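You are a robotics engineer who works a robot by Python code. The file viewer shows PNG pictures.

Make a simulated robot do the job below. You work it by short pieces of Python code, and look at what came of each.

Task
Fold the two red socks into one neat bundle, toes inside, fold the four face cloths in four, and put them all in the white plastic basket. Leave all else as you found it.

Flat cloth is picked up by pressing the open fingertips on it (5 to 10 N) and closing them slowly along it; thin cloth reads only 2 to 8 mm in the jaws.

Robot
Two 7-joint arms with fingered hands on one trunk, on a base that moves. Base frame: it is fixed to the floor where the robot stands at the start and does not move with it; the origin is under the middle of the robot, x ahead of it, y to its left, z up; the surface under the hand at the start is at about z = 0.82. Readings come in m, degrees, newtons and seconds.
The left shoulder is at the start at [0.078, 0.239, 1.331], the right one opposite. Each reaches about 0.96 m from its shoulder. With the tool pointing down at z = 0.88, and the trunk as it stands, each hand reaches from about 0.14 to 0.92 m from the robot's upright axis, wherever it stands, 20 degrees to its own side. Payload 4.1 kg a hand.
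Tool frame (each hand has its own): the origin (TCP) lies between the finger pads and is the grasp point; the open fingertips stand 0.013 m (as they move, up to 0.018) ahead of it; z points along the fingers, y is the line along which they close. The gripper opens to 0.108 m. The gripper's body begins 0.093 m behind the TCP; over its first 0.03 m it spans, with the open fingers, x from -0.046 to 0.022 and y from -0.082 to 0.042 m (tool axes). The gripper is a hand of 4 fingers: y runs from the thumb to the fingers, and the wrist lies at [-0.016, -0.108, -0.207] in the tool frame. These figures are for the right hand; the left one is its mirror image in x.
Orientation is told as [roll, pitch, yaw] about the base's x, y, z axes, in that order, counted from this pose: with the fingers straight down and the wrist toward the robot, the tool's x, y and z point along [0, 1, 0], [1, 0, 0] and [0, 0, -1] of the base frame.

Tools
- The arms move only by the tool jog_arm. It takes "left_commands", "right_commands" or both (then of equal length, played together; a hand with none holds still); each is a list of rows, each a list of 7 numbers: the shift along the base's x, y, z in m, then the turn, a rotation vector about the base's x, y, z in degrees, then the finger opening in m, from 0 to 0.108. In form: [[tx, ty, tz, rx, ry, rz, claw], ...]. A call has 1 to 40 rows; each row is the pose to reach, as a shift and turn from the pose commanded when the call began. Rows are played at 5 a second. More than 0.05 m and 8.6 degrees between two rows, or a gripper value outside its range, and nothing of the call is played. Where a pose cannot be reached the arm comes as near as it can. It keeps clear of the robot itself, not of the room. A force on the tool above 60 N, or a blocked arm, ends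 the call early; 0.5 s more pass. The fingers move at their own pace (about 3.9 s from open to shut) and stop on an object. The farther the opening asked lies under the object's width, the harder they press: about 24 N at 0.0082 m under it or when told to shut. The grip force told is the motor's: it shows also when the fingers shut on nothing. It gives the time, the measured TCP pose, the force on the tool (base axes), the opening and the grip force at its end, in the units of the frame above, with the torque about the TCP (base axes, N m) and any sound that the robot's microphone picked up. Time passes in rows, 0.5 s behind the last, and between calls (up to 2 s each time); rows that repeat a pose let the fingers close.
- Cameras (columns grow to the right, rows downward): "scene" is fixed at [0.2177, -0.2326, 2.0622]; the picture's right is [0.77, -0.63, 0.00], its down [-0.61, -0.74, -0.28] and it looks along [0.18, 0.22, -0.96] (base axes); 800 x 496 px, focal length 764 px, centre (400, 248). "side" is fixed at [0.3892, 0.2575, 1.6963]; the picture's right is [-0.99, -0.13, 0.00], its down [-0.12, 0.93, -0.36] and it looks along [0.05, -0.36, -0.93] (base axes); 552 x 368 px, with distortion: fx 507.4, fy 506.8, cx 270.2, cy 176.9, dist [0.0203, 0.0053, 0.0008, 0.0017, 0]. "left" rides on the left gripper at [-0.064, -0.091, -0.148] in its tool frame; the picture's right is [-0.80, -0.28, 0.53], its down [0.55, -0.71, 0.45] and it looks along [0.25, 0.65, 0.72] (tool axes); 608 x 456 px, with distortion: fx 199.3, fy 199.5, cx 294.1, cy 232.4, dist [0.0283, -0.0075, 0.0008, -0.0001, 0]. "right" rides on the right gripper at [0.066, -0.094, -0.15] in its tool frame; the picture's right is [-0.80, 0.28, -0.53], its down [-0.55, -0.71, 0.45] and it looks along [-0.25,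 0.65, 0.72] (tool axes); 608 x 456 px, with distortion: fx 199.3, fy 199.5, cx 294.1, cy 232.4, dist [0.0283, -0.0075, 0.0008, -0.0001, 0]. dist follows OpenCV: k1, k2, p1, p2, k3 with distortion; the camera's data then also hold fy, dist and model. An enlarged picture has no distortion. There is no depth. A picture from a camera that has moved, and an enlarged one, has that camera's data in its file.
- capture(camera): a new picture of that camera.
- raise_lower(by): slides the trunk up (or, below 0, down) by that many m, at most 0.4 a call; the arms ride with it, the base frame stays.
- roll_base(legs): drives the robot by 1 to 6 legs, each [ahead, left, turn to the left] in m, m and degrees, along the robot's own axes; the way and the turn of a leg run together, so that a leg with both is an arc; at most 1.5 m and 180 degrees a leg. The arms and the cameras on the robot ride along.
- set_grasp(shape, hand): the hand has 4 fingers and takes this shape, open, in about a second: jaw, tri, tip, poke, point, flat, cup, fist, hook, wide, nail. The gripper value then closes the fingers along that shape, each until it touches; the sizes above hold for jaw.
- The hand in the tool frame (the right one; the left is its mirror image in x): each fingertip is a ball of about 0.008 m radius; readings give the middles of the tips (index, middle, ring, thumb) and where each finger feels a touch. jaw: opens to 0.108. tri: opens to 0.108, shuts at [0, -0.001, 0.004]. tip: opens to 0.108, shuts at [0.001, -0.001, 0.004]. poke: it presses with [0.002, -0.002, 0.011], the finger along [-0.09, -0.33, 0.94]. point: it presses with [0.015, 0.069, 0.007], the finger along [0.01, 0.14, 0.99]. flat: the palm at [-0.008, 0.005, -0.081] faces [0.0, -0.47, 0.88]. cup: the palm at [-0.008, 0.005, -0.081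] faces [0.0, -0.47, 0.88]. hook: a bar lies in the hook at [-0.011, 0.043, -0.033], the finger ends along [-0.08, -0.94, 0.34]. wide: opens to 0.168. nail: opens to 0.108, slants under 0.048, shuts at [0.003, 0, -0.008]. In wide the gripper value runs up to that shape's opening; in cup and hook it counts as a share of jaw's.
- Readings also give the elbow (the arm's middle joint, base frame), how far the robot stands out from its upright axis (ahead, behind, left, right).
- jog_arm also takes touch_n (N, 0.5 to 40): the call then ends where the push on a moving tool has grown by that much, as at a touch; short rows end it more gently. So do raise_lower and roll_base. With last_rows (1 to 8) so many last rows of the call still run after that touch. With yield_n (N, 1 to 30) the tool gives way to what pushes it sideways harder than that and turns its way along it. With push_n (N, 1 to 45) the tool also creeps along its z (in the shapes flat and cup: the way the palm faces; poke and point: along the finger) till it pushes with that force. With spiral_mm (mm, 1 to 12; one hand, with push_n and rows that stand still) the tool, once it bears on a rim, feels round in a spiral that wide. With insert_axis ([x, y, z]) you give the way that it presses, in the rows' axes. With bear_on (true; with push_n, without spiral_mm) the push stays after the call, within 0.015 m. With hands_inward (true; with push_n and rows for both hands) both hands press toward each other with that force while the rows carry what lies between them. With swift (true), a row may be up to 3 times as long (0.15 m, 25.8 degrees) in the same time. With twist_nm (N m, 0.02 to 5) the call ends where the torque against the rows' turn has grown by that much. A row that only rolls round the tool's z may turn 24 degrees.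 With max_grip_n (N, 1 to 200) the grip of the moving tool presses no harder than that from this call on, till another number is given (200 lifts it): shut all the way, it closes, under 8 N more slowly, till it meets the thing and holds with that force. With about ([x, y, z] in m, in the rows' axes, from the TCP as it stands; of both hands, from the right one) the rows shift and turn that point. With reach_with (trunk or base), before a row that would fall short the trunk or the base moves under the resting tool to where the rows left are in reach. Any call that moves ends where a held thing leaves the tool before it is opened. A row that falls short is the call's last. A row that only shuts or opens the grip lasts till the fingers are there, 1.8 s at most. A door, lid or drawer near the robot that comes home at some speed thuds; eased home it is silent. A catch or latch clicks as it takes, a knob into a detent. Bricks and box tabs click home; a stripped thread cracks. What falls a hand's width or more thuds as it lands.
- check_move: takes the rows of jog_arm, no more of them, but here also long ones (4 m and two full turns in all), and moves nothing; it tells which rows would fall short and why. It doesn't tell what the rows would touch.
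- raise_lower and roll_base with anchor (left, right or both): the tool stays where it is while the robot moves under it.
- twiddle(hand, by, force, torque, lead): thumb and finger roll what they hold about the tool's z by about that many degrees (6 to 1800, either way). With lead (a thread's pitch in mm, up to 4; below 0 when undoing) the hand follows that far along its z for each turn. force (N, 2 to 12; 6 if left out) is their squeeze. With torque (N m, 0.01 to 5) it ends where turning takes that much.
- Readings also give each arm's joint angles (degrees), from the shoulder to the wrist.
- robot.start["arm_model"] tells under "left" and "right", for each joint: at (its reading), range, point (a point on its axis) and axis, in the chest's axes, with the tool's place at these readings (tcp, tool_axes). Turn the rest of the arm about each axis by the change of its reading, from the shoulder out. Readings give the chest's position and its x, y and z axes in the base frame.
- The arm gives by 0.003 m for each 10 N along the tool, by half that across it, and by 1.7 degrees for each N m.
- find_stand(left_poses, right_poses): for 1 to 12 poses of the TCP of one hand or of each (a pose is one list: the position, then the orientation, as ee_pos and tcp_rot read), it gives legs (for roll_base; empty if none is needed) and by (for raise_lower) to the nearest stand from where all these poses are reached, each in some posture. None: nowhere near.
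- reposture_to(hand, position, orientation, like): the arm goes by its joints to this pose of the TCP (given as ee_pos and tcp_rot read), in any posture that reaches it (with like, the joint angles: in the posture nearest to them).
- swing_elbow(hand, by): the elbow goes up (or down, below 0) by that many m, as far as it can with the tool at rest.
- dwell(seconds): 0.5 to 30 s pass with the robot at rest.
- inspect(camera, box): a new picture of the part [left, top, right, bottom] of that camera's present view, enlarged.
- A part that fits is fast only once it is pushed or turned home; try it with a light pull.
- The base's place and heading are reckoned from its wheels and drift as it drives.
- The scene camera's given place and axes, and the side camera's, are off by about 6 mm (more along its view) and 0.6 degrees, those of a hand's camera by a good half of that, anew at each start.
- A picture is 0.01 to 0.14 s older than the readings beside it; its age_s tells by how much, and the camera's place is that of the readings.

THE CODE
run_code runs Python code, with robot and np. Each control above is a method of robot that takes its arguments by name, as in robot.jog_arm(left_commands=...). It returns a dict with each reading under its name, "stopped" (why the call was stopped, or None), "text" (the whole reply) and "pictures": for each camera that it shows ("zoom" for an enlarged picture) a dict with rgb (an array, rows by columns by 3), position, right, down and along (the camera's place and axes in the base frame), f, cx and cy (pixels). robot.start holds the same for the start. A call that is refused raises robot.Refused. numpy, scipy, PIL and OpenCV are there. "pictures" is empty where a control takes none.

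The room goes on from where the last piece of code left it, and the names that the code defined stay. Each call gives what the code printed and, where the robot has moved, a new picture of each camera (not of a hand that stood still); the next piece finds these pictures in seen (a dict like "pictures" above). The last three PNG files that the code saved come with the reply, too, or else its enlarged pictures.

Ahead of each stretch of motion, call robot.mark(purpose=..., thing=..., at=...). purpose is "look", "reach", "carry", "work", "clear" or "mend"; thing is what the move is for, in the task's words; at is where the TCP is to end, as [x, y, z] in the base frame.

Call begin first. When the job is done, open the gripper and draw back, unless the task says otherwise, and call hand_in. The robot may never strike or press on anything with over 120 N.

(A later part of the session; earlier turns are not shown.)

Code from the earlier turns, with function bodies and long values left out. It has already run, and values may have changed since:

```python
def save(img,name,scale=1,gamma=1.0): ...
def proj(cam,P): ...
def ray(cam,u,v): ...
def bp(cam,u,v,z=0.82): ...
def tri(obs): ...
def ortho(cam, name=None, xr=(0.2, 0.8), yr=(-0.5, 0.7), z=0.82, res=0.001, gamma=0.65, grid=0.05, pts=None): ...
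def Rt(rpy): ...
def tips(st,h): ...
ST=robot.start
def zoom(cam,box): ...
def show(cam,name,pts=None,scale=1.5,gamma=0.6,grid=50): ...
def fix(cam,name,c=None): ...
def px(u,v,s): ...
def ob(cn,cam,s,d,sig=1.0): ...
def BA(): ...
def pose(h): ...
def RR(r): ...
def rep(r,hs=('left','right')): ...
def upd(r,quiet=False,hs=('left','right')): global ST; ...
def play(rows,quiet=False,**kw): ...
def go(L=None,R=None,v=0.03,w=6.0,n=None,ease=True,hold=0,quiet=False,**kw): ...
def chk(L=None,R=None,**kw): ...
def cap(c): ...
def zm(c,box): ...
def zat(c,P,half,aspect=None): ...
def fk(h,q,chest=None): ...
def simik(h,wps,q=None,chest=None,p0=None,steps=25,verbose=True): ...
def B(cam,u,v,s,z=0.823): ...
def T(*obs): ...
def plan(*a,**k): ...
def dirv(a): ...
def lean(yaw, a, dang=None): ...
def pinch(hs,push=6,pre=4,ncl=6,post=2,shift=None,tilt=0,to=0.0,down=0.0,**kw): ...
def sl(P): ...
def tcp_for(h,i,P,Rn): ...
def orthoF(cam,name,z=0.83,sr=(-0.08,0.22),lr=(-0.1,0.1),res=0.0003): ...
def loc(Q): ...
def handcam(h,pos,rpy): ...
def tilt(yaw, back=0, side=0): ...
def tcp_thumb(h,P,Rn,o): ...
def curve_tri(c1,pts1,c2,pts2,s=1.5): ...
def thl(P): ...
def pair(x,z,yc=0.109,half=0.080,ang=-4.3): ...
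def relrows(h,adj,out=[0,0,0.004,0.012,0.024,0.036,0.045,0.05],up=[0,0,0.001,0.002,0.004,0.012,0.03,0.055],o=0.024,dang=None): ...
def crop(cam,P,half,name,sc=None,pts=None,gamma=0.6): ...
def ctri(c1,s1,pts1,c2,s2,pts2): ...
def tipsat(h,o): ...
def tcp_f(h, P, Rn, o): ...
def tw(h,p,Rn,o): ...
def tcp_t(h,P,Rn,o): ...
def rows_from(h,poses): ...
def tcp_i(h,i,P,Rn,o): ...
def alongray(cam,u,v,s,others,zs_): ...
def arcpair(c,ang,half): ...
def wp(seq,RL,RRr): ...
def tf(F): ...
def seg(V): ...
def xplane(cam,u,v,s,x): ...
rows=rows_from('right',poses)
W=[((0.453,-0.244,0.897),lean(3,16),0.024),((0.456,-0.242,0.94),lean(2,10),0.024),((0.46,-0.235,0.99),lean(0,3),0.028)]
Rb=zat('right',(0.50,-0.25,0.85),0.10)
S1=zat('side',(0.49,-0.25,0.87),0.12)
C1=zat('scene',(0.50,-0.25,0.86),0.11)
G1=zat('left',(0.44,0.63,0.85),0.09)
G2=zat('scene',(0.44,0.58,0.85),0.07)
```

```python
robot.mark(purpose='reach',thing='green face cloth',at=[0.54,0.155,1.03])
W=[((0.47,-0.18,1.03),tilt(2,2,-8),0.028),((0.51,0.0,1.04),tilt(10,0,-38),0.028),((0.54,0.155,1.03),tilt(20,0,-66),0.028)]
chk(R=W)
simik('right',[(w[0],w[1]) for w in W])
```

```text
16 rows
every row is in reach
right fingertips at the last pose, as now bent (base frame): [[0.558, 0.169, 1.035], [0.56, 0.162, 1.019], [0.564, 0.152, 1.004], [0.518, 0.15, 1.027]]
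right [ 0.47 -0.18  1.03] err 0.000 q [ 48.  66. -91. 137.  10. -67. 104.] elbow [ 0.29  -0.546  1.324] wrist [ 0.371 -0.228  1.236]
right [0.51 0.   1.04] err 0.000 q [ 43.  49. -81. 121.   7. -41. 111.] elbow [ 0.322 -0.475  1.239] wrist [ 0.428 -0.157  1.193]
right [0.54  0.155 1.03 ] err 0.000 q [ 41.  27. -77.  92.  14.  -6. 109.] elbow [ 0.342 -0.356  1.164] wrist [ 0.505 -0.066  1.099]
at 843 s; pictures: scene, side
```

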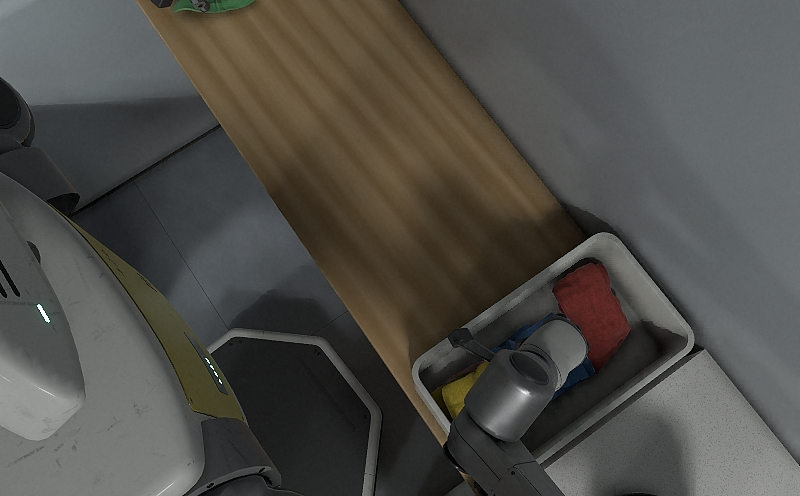

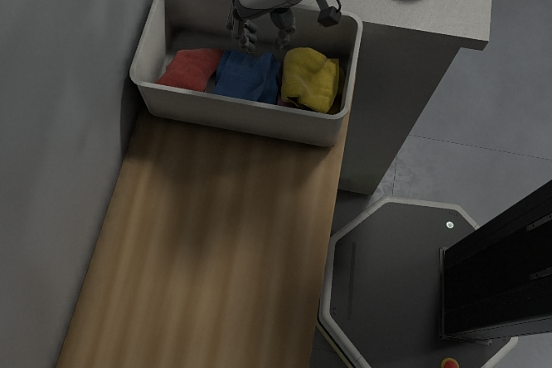

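```python
r=go(R=W,v=0.035,w=7)
G3=zat('right',(0.48,0.63,0.85),0.15); show(G3,'a.png',scale=1.5,gamma=0.5)
print(G3['position'])
S1=zat('side',(0.49,-0.25,0.87),0.19); show(S1,'c.png',scale=1.6)
```

```text
t 846.1 stopped: None
  right [0.5398, 0.1548, 1.0302] [66.2, -0.3, 20.1] F [-2.5, 0.4, -0.7] w 0.028 g 0.1 q [40.7, 27.7, -76.0, 93.2, 14.0, -6.8, 108.3]
  | right joints allow a turn about the tool's z of: [180.0, -100.0]
[0.4936 0.0254 1.1508]
at 846 s; pictures: scene, right, side, a.png, c.png
```

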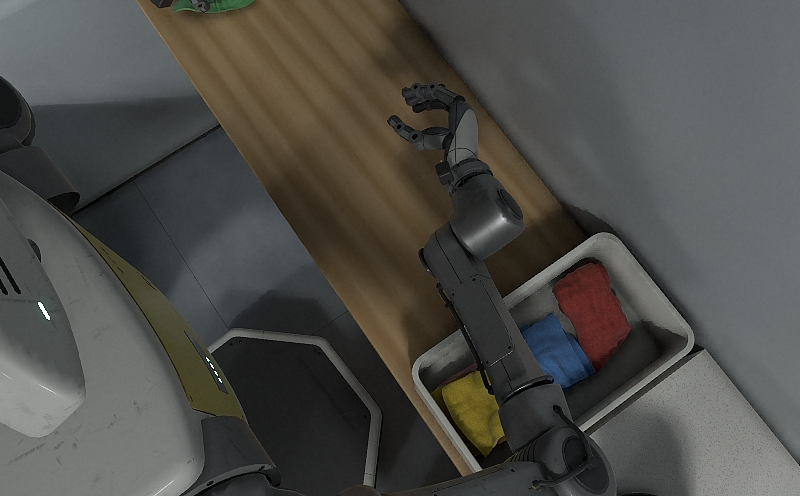

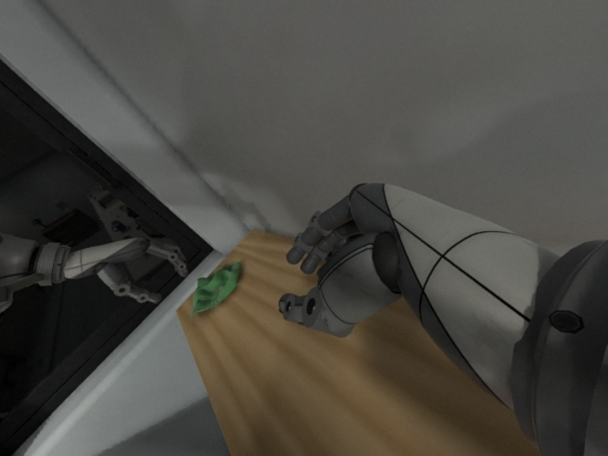

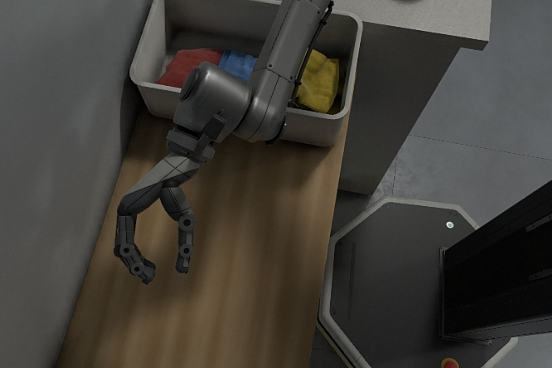

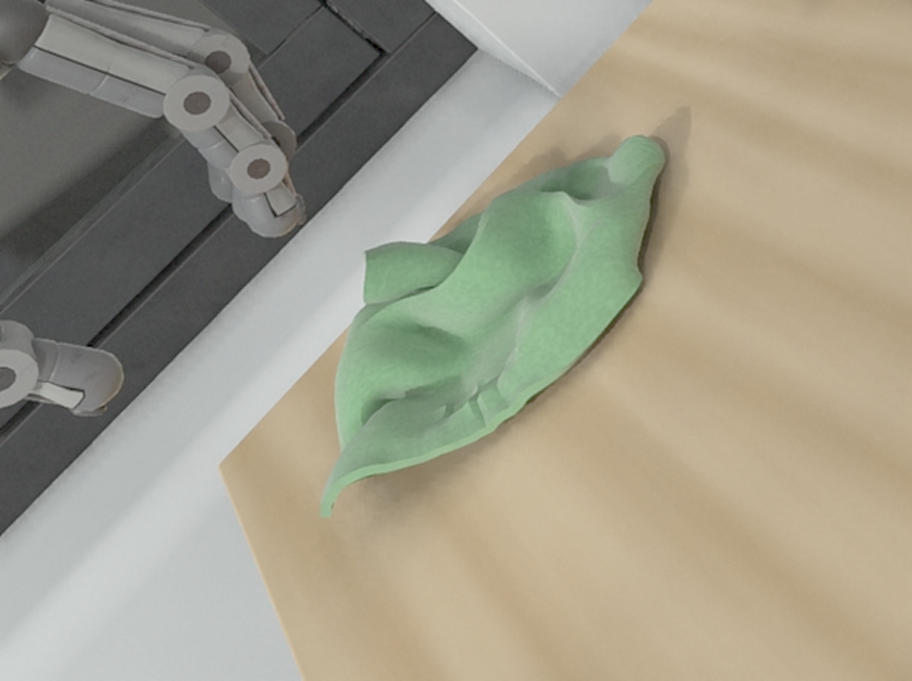

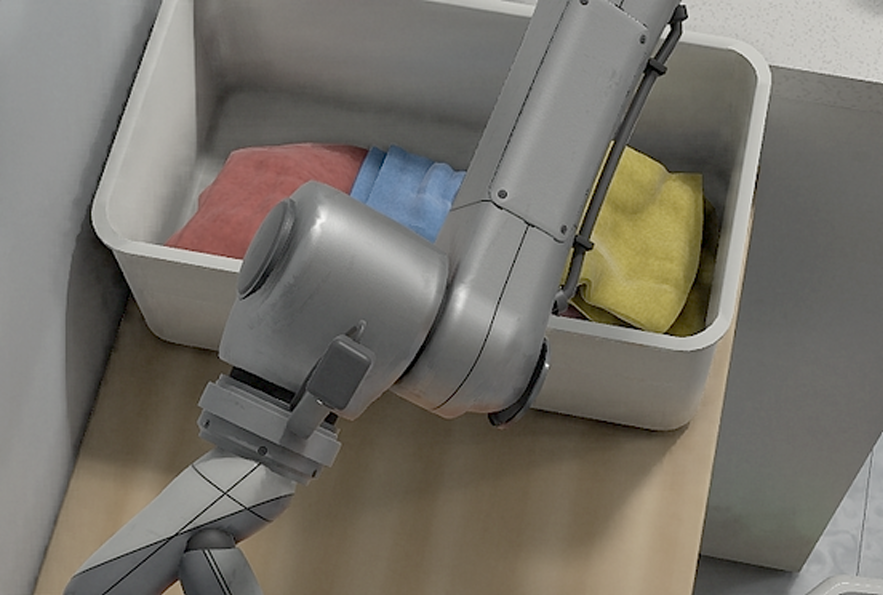

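```python
G4=zat('right',(0.43,0.63,0.85),0.08); show(G4,'a.png',scale=1.5,gamma=0.5)
print('corner A',T((G1,494,545,1.5),(G3,326,516,1.5)), T((G1,494,545,1.5),(G3,326,516,1.5),(G2,205,94,1.2)))
print('corner B',T((G1,117,383,1.5),(G3,365,252,1.5)))
e1=[(495,540),(496,470),(505,420),(530,370),(557,300),(575,240),(580,200)]
e2=[(326,516),(330,495),(345,481),(380,469),(420,459),(460,443),(495,425),(530,398),(570,368),(600,335),(640,283)]
print(np.round(np.array(ctri(G1,1.5,e1,G3,1.5,e2),dtype=object).tolist(),3) if False else ctri(G1,1.5,e1,G3,1.5,e2))
G5=zat('left',(0.40,0.62,0.85),0.05); show(G5,'b.png',scale=1.5,gamma=0.45)
```

```text
corner A (array([0.3983, 0.6401, 0.8369]), np.float64(0.5)) (array([0.3982, 0.6399, 0.8368]), np.float64(1.3))
corner B (array([0.4815, 0.7533, 0.8534]), np.float64(13.1))
(495, 540) [0.399 0.639 0.838] 0.2
(496, 470) [0.411 0.628 0.848] 0.1
(505, 420) [0.421 0.624 0.845] 0.0
(530, 370) [0.428 0.613 0.844] 0.1
(557, 300) [0.442 0.604 0.836] 0.2
(575, 240) [0.455 0.597 0.832] 0.0
(580, 200) [0.465 0.594 0.828] 0.1
[[0.3988 0.6388 0.8377]
 [0.4108 0.6277 0.8477]
 [0.4205 0.6237 0.8445]
 [0.4282 0.6131 0.8444]
 [0.4424 0.6045 0.8363]
 [0.4554 0.5967 0.8316]
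 [0.4655 0.5935 0.8277]]
at 846 s; pictures: a.png, b.png
```

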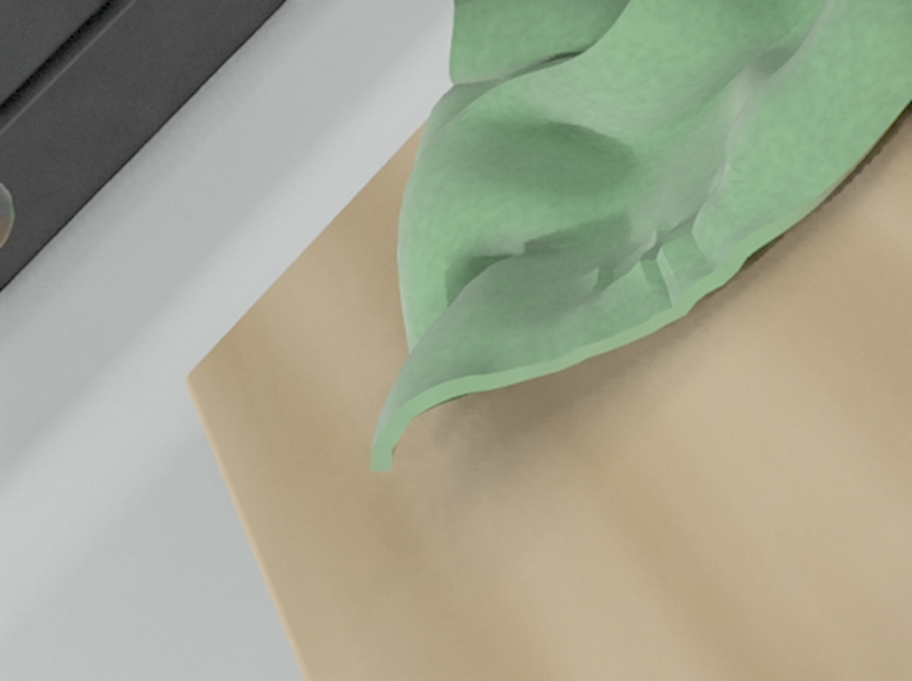

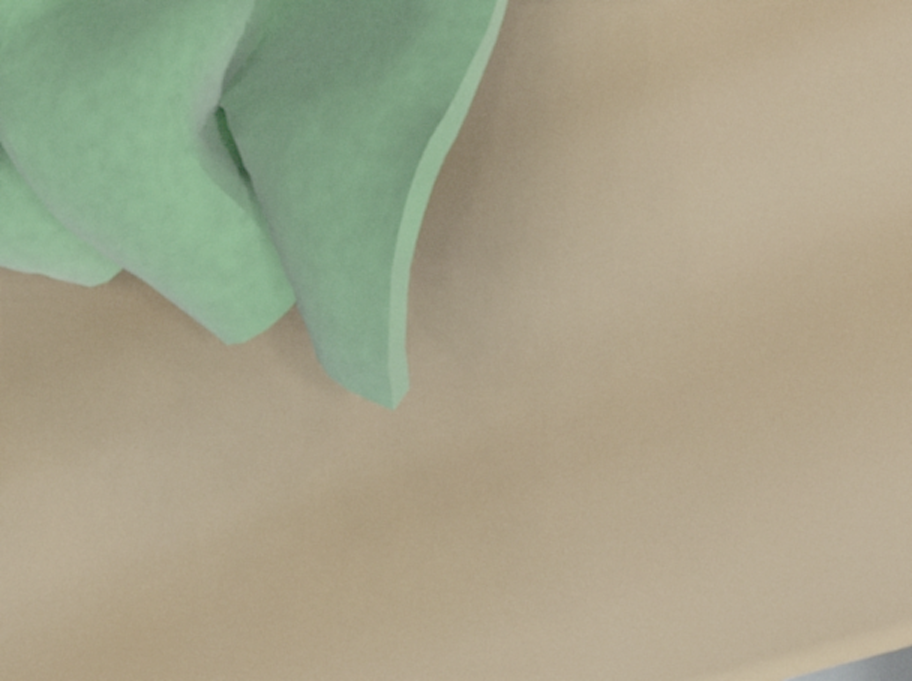

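```python
for nm,(u,v) in {'e2 end':(328,372),'sil':(297,300),'sil2':(255,205),'valley':(220,107),'ridge end':(235,343),'flap mid':(330,180)}.items():
    print(nm,[np.round(B(G5,u,v,1.5,z),3) for z in (0.824,0.835,0.845)])
# left silhouette of the flap in both views
ctri(G5,1.5,[(328,372),(312,335),(297,300),(275,250),(255,205),(235,150),(220,107)],G4,1.5,[(372,465),(378,430),(392,390),(412,352),(435,320),(460,285),(490,265),(525,252)])
ortho(G1,'a.png',xr=(0.37,0.51),yr=(0.58,0.74),z=0.83,res=0.0002,grid=0.01)
```

```text
e2 end [array([0.408, 0.66 , 0.824]), array([0.406, 0.652, 0.835]), array([0.404, 0.646, 0.845])]
sil [array([0.419, 0.663, 0.824]), array([0.417, 0.656, 0.835]), array([0.415, 0.649, 0.845])]
sil2 [array([0.435, 0.668, 0.824]), array([0.432, 0.66 , 0.835]), array([0.43 , 0.653, 0.845])]
valley [array([0.452, 0.671, 0.824]), array([0.448, 0.663, 0.835]), array([0.445, 0.656, 0.845])]
ridge end [array([0.417, 0.677, 0.824]), array([0.415, 0.669, 0.835]), array([0.413, 0.661, 0.845])]
flap mid [array([0.433, 0.652, 0.824]), array([0.43 , 0.645, 0.835]), array([0.428, 0.638, 0.845])]
(328, 372) [0.405 0.649 0.841] 0.1
(312, 335) [0.41  0.648 0.843] 0.0
(297, 300) [0.415 0.649 0.845] 0.1
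(275, 250) [0.422 0.65  0.846] 0.0
(255, 205) [0.43  0.652 0.845] 0.1
(235, 150) [0.438 0.655 0.845] 0.1
(220, 107) [0.448 0.663 0.835] 0.0
at 846 s; pictures: a.png
```

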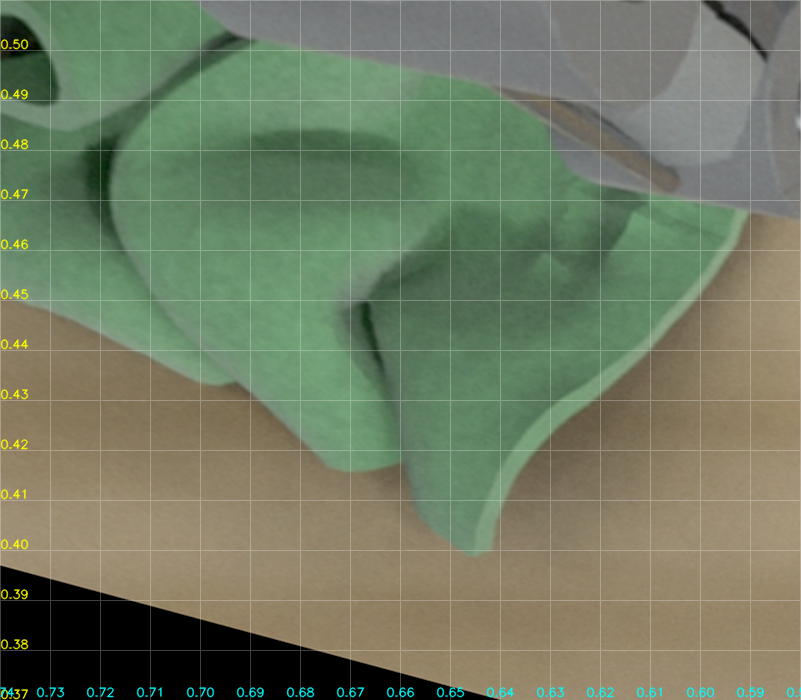

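```python
E0=np.array([0.413,0.627]); sd=np.array([np.cos(np.radians(55)),np.sin(np.radians(55))]); td=np.array([sd[1],-sd[0]])
def SP(s,z,t=0): return np.array([*(E0+s*sd+t*td),z])
RG=lean(55,-30)
p0=tcp_t('left',SP(-0.018,0.868),RG,0.044); p1=tcp_t('left',SP(-0.016,0.832),RG,0.044)
print(p0,p1)
W=[((0.435,0.56,0.95),lean(28,-15),0.044),(p0,RG,0.044)]
chk(L=W+[(p1,RG,0.044)])
simik('left',[(w[0],w[1]) for w in W]+[(p1,RG)])
```

```text
[0.4189 0.632  0.8858] [0.4201 0.6336 0.8498]
14 rows
every row is in reach
left fingertips at the last pose, as now bent (base frame): [[0.444, 0.654, 0.862], [0.43, 0.665, 0.862], [0.414, 0.673, 0.866], [0.402, 0.613, 0.831]]
left [0.435 0.56  0.95 ] err 0.000 q [ 24.  90. -91. 109. -29. -51. 145.] elbow [0.135 0.62  1.395] wrist [0.288 0.5   1.122]
left [0.419 0.632 0.886] err 0.000 q [ 18.  74. -89.  95. -19. -78. 155.] elbow [0.148 0.597 1.291] wrist [0.292 0.48  1.011]
left [0.42  0.634 0.85 ] err 0.000 q [ 17.  69. -90.  88. -20. -76. 157.] elbow [0.153 0.585 1.262] wrist [0.294 0.481 0.975]
at 846 s; pictures: scene, side
```

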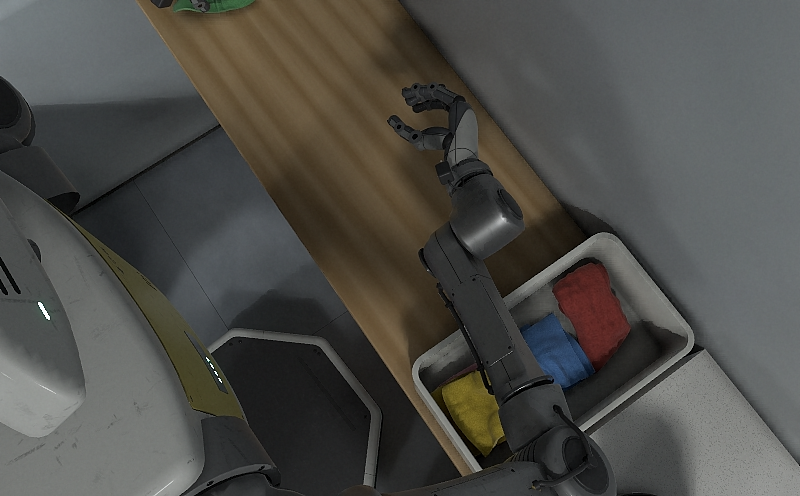

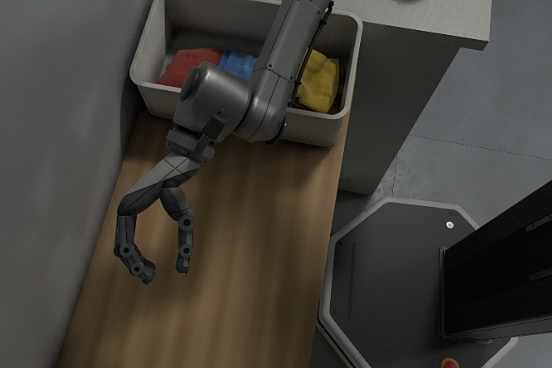

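```python
robot.mark(purpose='reach',thing='green face cloth',at=[0.425,0.644,0.848])
r=go(L=W,v=0.025,w=6)
G6=zat('left',(0.42,0.635,0.85),0.06); show(G6,'a.png',scale=1.5,gamma=0.5)
G7=zat('right',(0.41,0.63,0.86),0.08); show(G7,'b.png',scale=1.5,gamma=0.5)
print(G6['position'],tips(ST,'left'))
```

```text
t 849.0 stopped: None
  left [0.4189, 0.6321, 0.8855] [0.0, -30.0, 54.7] F [0.5, -2.3, 1.4] w 0.0434 g 0.1 q [16.4, 74.3, -87.8, 95.1, -19.9, -78.1, 154.4]
  | left joints allow a turn about the tool's z of: [130.0, -240.0]
[0.3797 0.4627 0.9703] [[0.44   0.6489 0.897 ]
 [0.4279 0.6612 0.8968]
 [0.4107 0.6696 0.9005]
 [0.4035 0.6138 0.8671]]
at 849 s; pictures: scene, left, side, a.png, b.png
```

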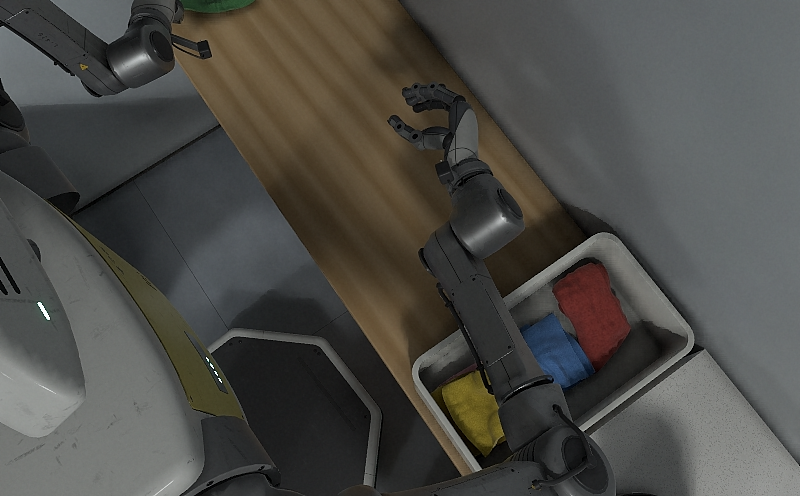

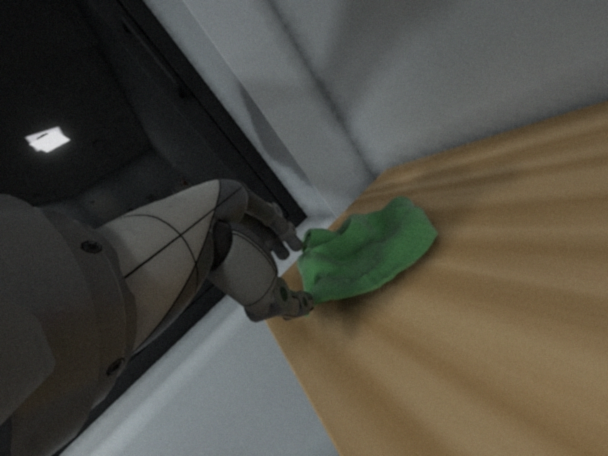

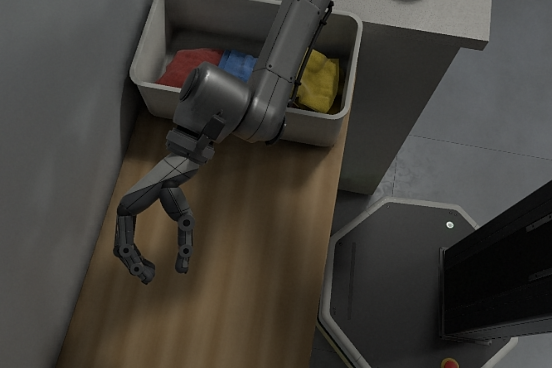

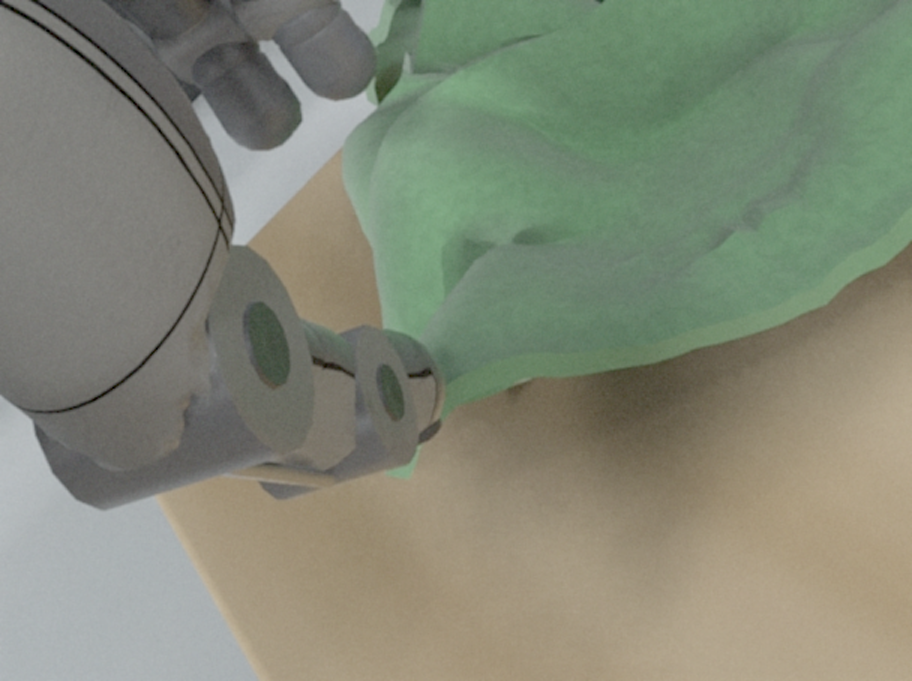

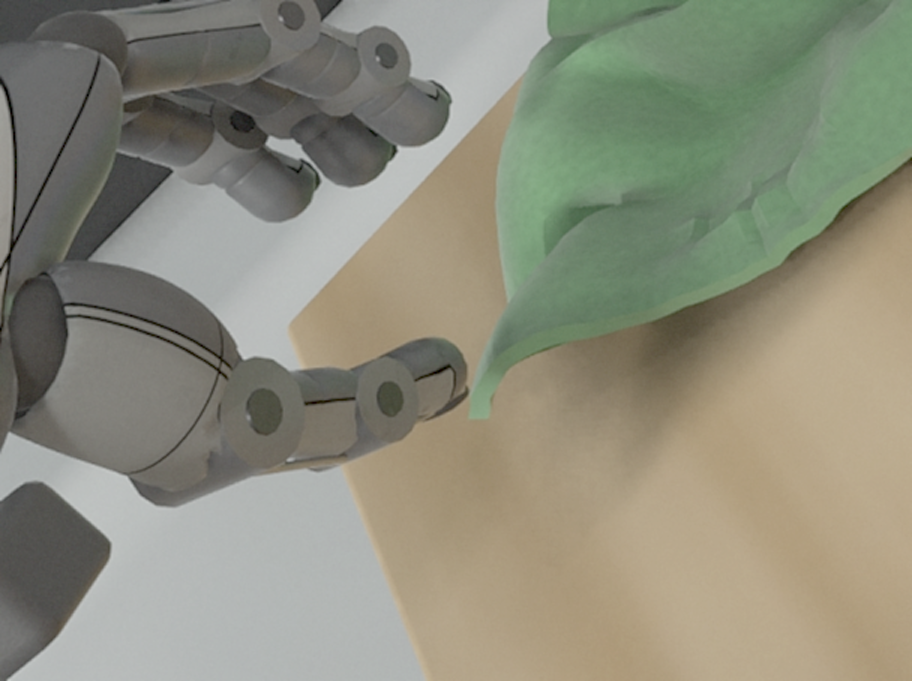

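```python
print('A',T((G1,494,545,1.5),(G6,410,477,1.5)))
ctri(G6,1.5,[(445,410),(490,392),(540,378),(620,368),(700,347),(820,303)],G5,1.5,[(408,385),(406,330),(410,270),(425,210),(455,140),(485,70),(505,0)])
tp=tips(ST,'left')
print('thumb in G7',np.array(proj(G7,tp[3]))*1.5,'in G6',np.array(proj(G6,tp[3]))*1.5)
print('index in G7',np.array(proj(G7,tp[0]))*1.5,'in G6',np.array(proj(G6,tp[0]))*1.5)
```

```text
A (array([0.3987, 0.6404, 0.8362]), np.float64(1.7))
(445, 410) [0.409 0.624 0.851] 0.2
(490, 392) [0.416 0.622 0.849] 0.0
(540, 378) [0.422 0.616 0.847] 0.3
(620, 368) [0.432 0.61  0.84 ] 0.1
(700, 347) [0.443 0.605 0.835] 0.4
(820, 303) [0.452 0.6   0.831] 43.5
thumb in G7 [428.3592 376.1364] in G6 [399.1756 393.7671]
index in G7 [408.9594 120.3993] in G6 [335.9872  66.1431]
at 849 s; pictures: none, as the robot has not moved
```

```python
robot.mark(purpose='reach',thing='green face cloth',at=[0.423,0.642,0.85])
seq=[(-0.019,0.858,0.044),(-0.019,0.847,0.044),(-0.019,0.838,0.044),(-0.017,0.8335,0.044),(-0.012,0.8325,0.044),(-0.007,0.8325,0.039),(-0.003,0.8325,0.034),(0.001,0.833,0.029),(0.004,0.8345,0.024),(0.006,0.836,0.019),(0.008,0.838,0.014),(0.009,0.840,0.009),(0.010,0.842,0.004),(0.010,0.8435,0.0),(0.010,0.8435,0.0),(0.010,0.8435,0.0),(0.010,0.8435,0.0)]
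poses=[(tcp_t('left',SP(s,z,0.001),RG,max(o,0.003)),RG,o) for s,z,o in seq]
r=play({'left':rows_from('left',poses)})
G6=zat('left',(0.425,0.64,0.85),0.06); show(G6,'a.png',scale=1.5,gamma=0.5)
G7=zat('right',(0.42,0.64,0.855),0.07); show(G7,'b.png',scale=1.5,gamma=0.5)
print(tips(ST,'left'))
```

```text
t 853.1 stopped: None
  left [0.4254, 0.6399, 0.8506] [0.0, -30.0, 55.2] F [0.5, -0.7, 0.8] w 0.0088 g 23.4 q [16.7, 69.6, -88.6, 86.9, -19.9, -75.1, 156.3]
  | left_mean force: [0.61, -0.67, 0.81]
  | right_mean force: [-4.1, -0.19, 0.12]
  | left joints allow a turn about the tool's z of: [130.0, -240.0]
[[0.4394 0.6471 0.854 ]
 [0.4248 0.6549 0.8521]
 [0.4062 0.6604 0.8544]
 [0.4253 0.6372 0.85  ]]
at 853 s; pictures: scene, left, side, a.png, b.png
```

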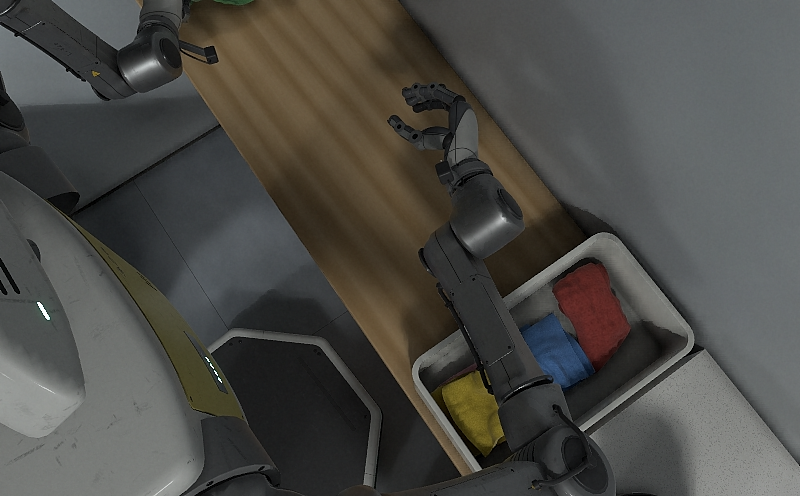

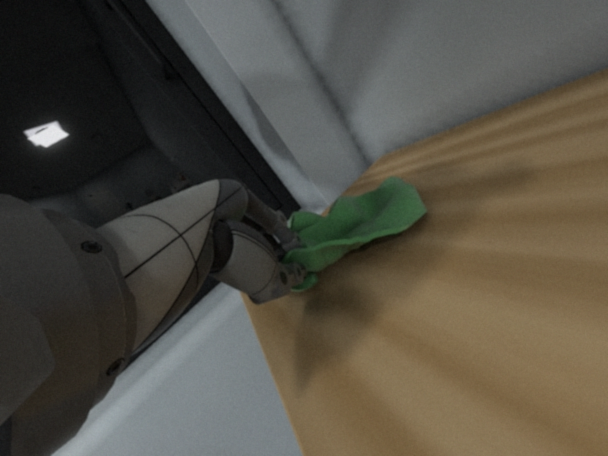

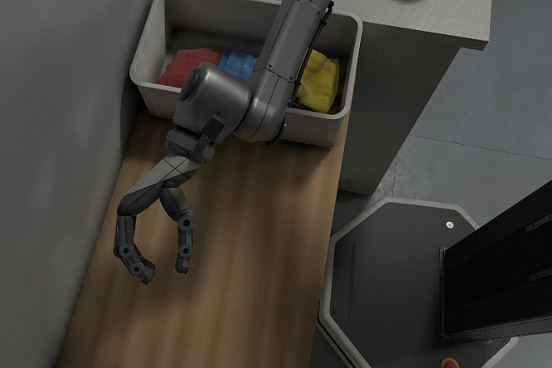

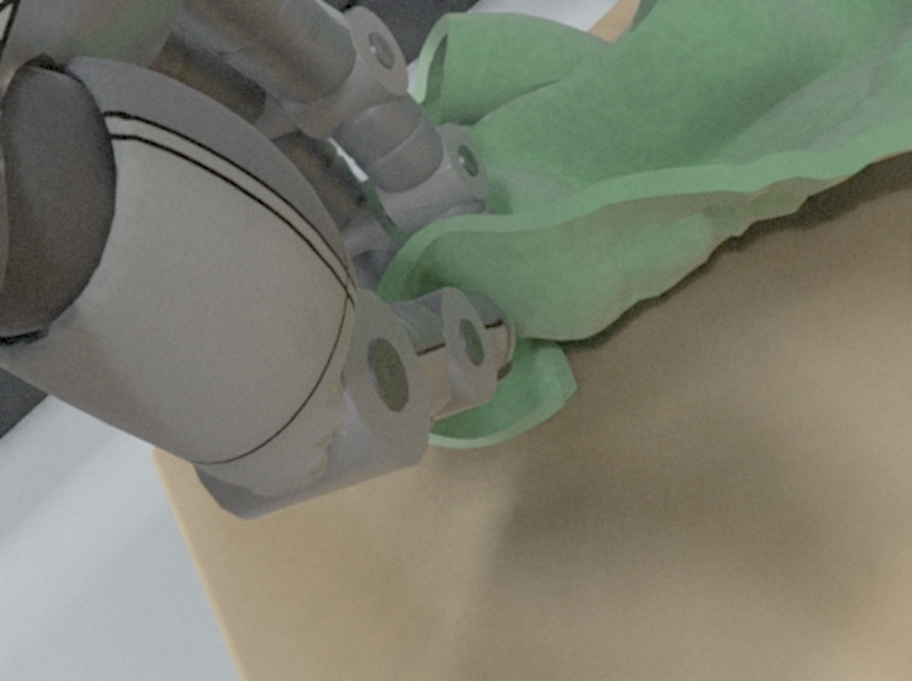

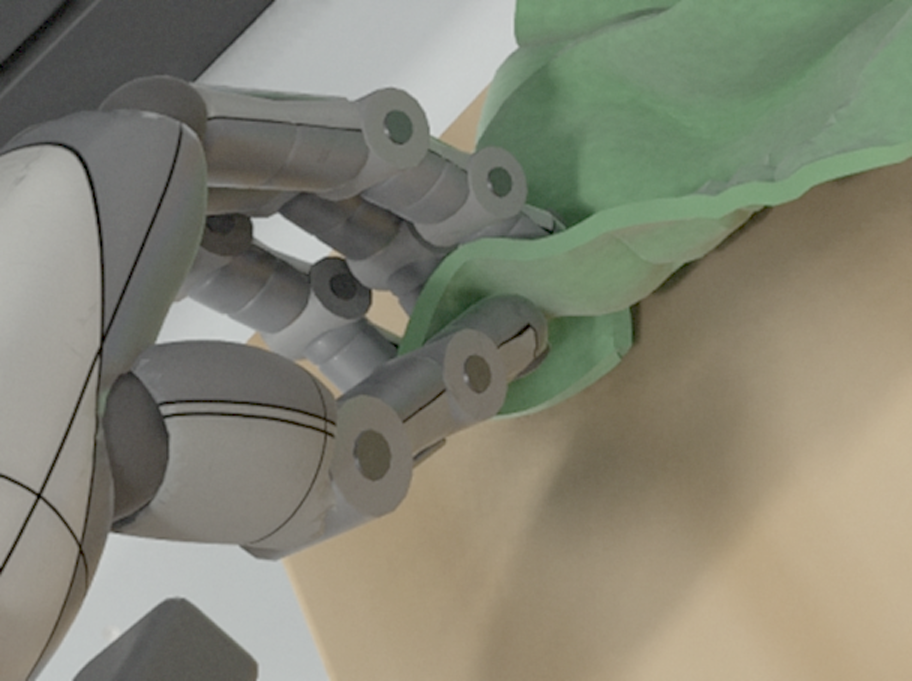

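```python
robot.mark(purpose='work',thing='green face cloth',at=[0.53,0.33,1.19])
W=[((0.44,0.635,0.93),lean(48,-22),0),((0.47,0.59,1.06),lean(28,-10),0),((0.505,0.48,1.16),tilt(0,0,-3),0),((0.53,0.34,1.19),tilt(-35,2,-6),0)]
chk(L=W)
r=go(L=W,v=0.025,w=6,hold=3)
G7=zat('right',(0.53,0.34,1.03),0.2); show(G7,'a.png',scale=1.5,gamma=0.5)
G2=zat('scene',(0.53,0.34,1.03),0.2); show(G2,'b.png',scale=1.2,gamma=0.5)
G6=zat('left',(0.53,0.34,1.08),0.14); show(G6,'c.png',scale=1.5,gamma=0.5)
```

```text
20 rows
every row is in reach
left fingertips at the last pose, as now bent (base frame): [[0.535, 0.325, 1.185], [0.544, 0.343, 1.188], [0.551, 0.358, 1.193], [0.527, 0.339, 1.192]]
t 859.0 stopped: None
  left [0.5305, 0.3402, 1.1902] [6.0, 1.9, -35.0] F [-0.5, -0.2, 0.4] w 0.0046 g 24.6 q [62.4, 96.2, -77.6, 136.3, 59.8, -40.0, 33.7]
  | left_mean force: [-0.2, -0.24, 0.42]
  | right_mean force: [-2.64, 0.1, -0.96]
  | left joints allow a turn about the tool's z of: [210.0, -120.0]
at 862 s; pictures: scene, left, side, a.png, b.png, c.png
```

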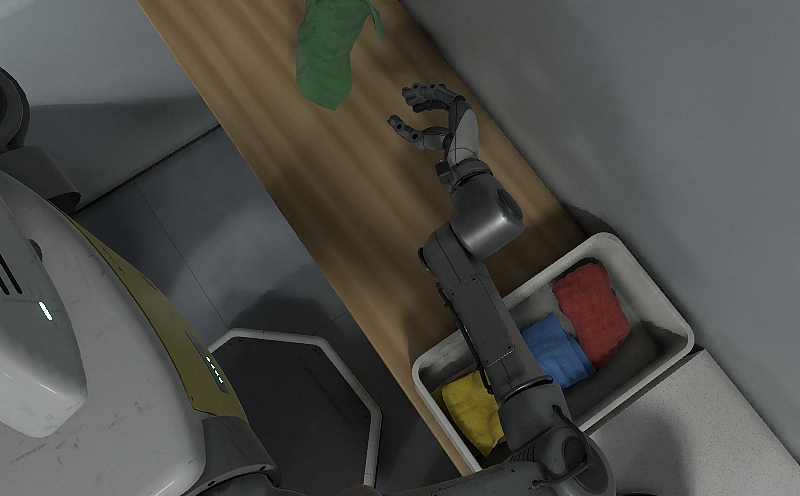

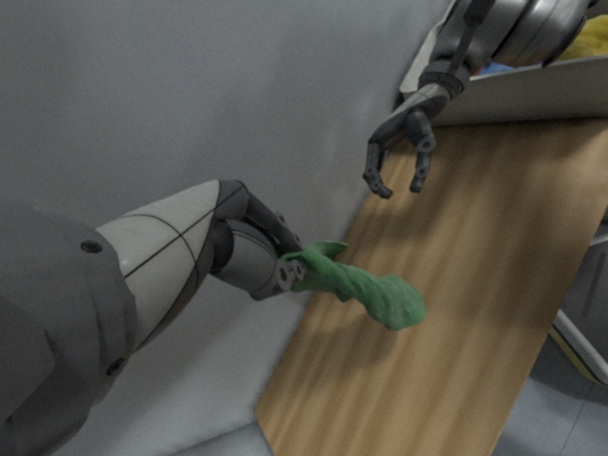

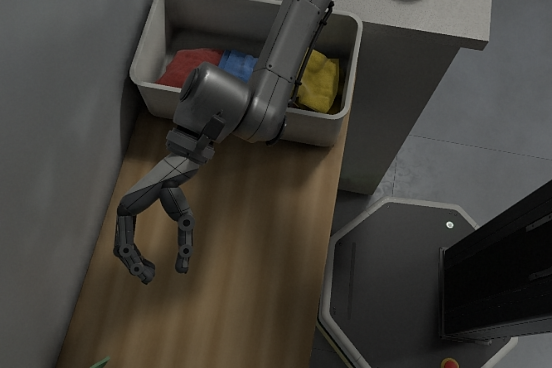

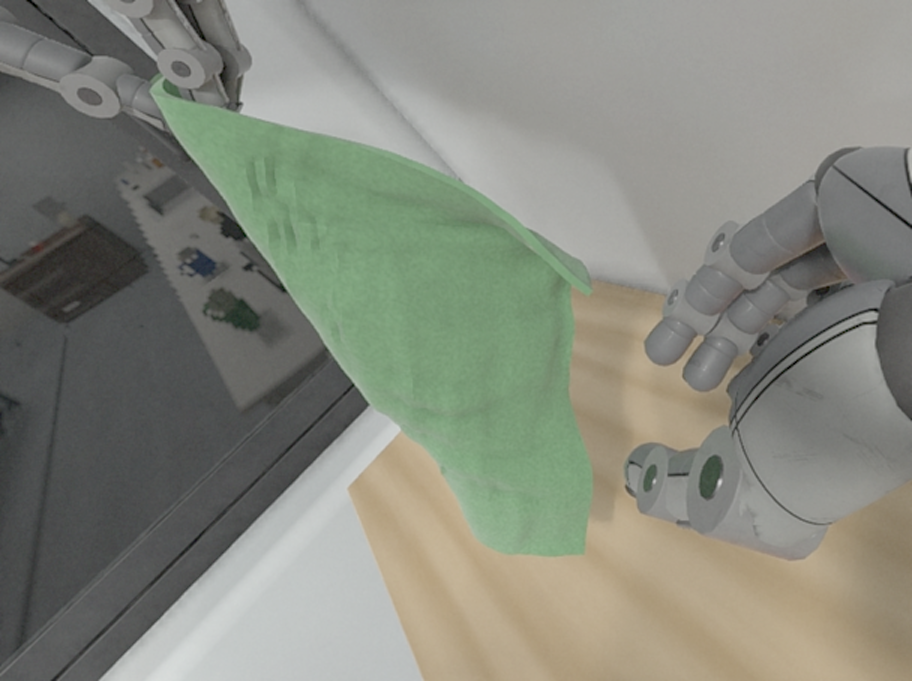

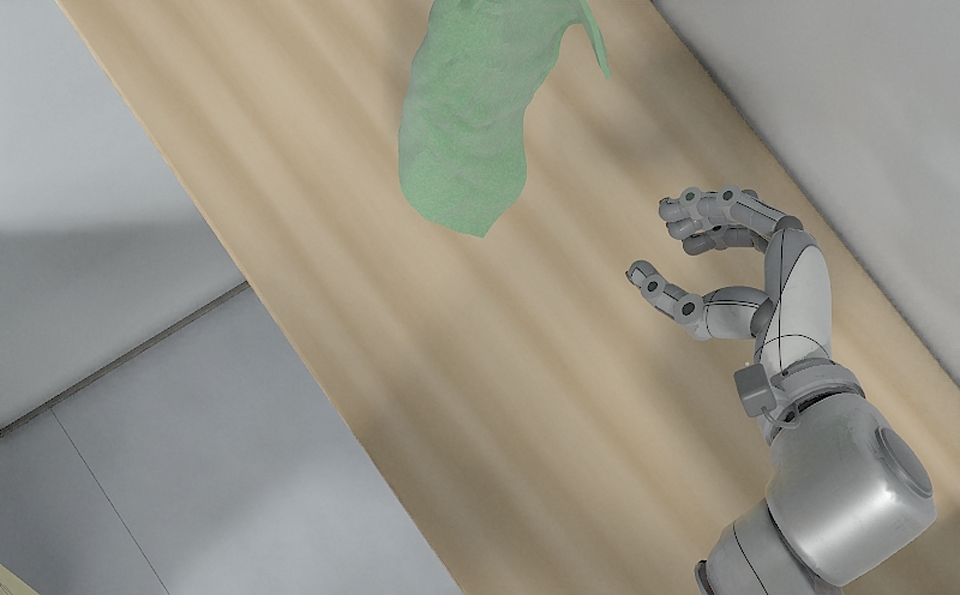

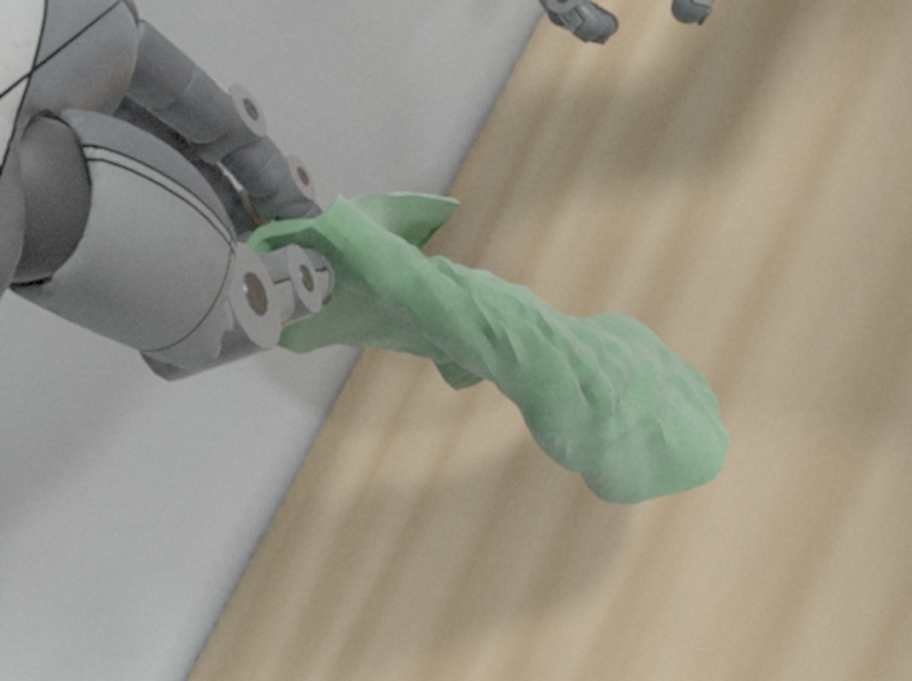

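```python
Pc,e=T((G7,590,291,1.5),(G2,608,78,1.2),(G6,458,203,1.5)); print(Pc,e)
H1=zat('right',Pc+[0,0.01,0.01],0.07); show(H1,'a.png',scale=1.5,gamma=0.5)
H2=zat('scene',Pc+[0,0.01,0.01],0.06); show(H2,'b.png',scale=1.2,gamma=0.5)
H3=zat('left',Pc+[0,0.01,0.01],0.06); show(H3,'c.png',scale=1.5,gamma=0.5)
print(H1['position'],H3['position'])
```

```text
[0.5935 0.2785 1.0166] 3.9
[0.4939 0.0261 1.1503] [0.4083 0.326  1.3393]
at 866 s; pictures: a.png, b.png, c.png
```

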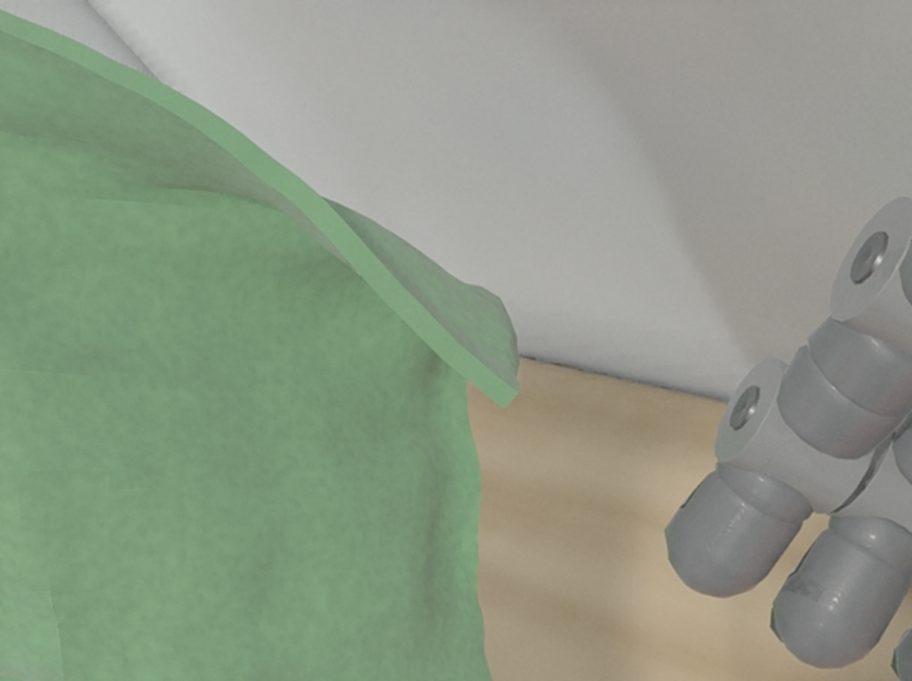

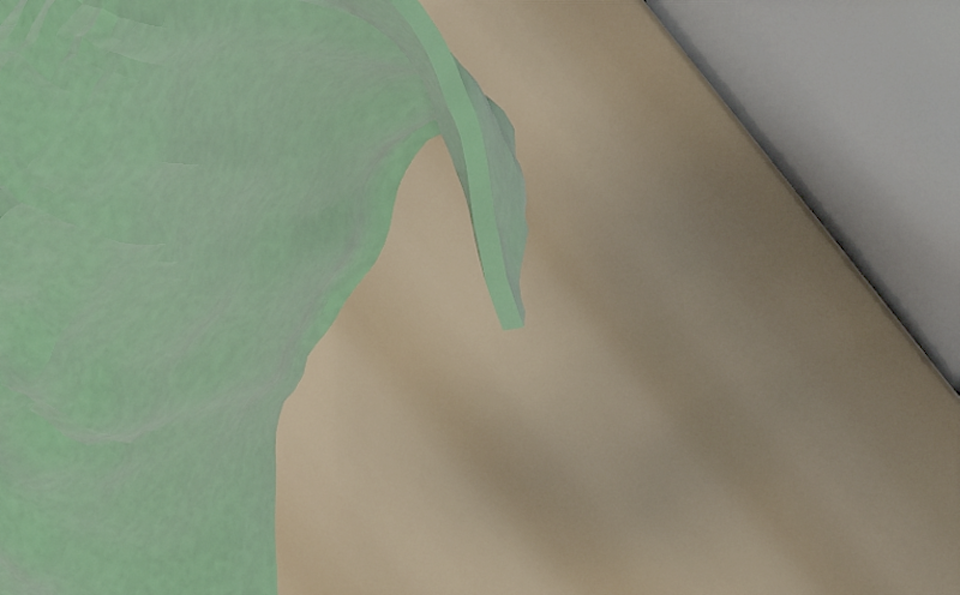

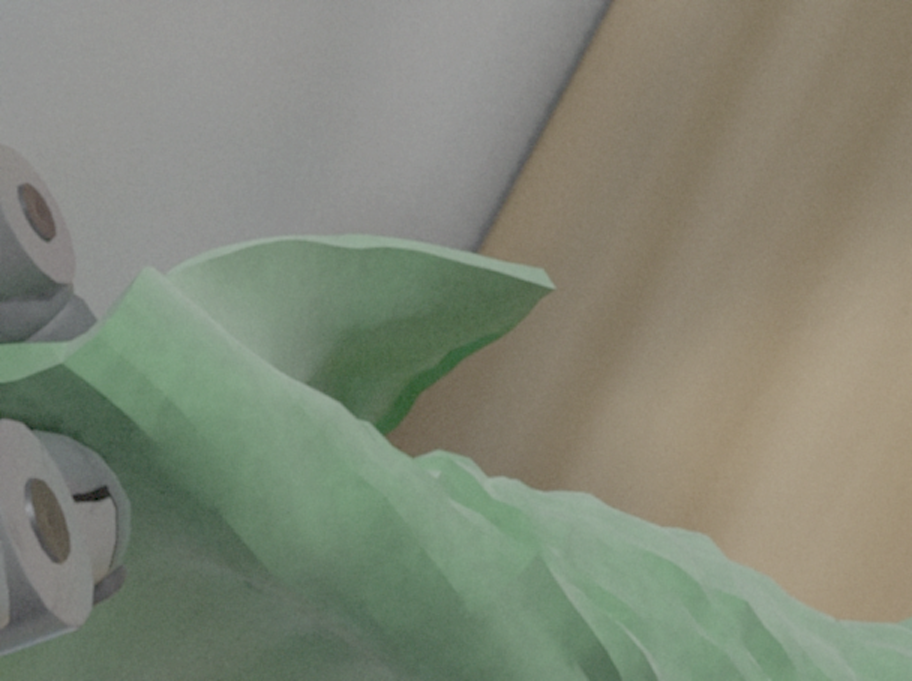

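```python
C=T((H1,512,400,1.5),(H3,549,279,1.5)); print('corner',C, T((H1,512,400,1.5),(H2,514,327,1.2)))
print('e1 (to the left hand)')
E1=ctri(H1,1.5,[(470,365),(420,322),(370,268),(320,208),(250,155),(170,100),(60,45)],H3,1.5,[(549,279),(500,267),(450,256),(400,243),(350,240),(300,237),(250,246),(200,262),(170,275)])
print('e3')
E3=ctri(H3,1.5,[(520,320),(480,347),(450,365),(420,385),(395,420)],H2,1.2,[(524,322),(520,285),(526,240),(526,200),(518,165),(514,130),(490,97),(458,57)])
E3=ctri(H3,1.5,[(520,320),(480,347),(450,365),(420,385),(395,420)],H1,1.5,[(520,392),(518,355),(512,325),(498,298),(470,283),(420,250),(370,220),(325,197)])
Ht=zat('right',(0.535,0.33,1.15),0.07); show(Ht,'a.png',scale=1.5,gamma=0.5)
Hu=zat('left',(0.53,0.335,1.18),0.045); show(Hu,'b.png',scale=1.5,gamma=0.5)
```

```text
corner (array([0.5876, 0.2712, 1.0171]), np.float64(0.7)) (array([0.586 , 0.2676, 1.0191]), np.float64(1.6))
e1 (to the left hand)
(470, 365) [0.587 0.273 1.028] 0.2
(420, 322) [0.586 0.276 1.04 ] 0.1
(370, 268) [0.587 0.279 1.054] 0.2
(320, 208) [0.589 0.283 1.068] 0.2
(250, 155) [0.587 0.287 1.082] 0.0
(170, 100) [0.584 0.292 1.098] 0.1
(60, 45) [0.579 0.299 1.115] 0.2
e3
(520, 320) [0.596 0.278 1.006] 0.2
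(480, 347) [0.602 0.286 1.004] 0.2
(450, 365) [0.607 0.291 1.003] 0.1
(420, 385) [0.611 0.296 1.003] 0.1
(395, 420) [0.616 0.304 0.998] 0.1
(520, 320) [0.593 0.279 1.012] 2.2
(480, 347) [0.598 0.286 1.011] 0.1
(450, 365) [0.602 0.291 1.011] 0.1
(420, 385) [0.606 0.297 1.01 ] 0.1
(395, 420) [0.61  0.305 1.007] 0.1
at 866 s; pictures: a.png, b.png
```

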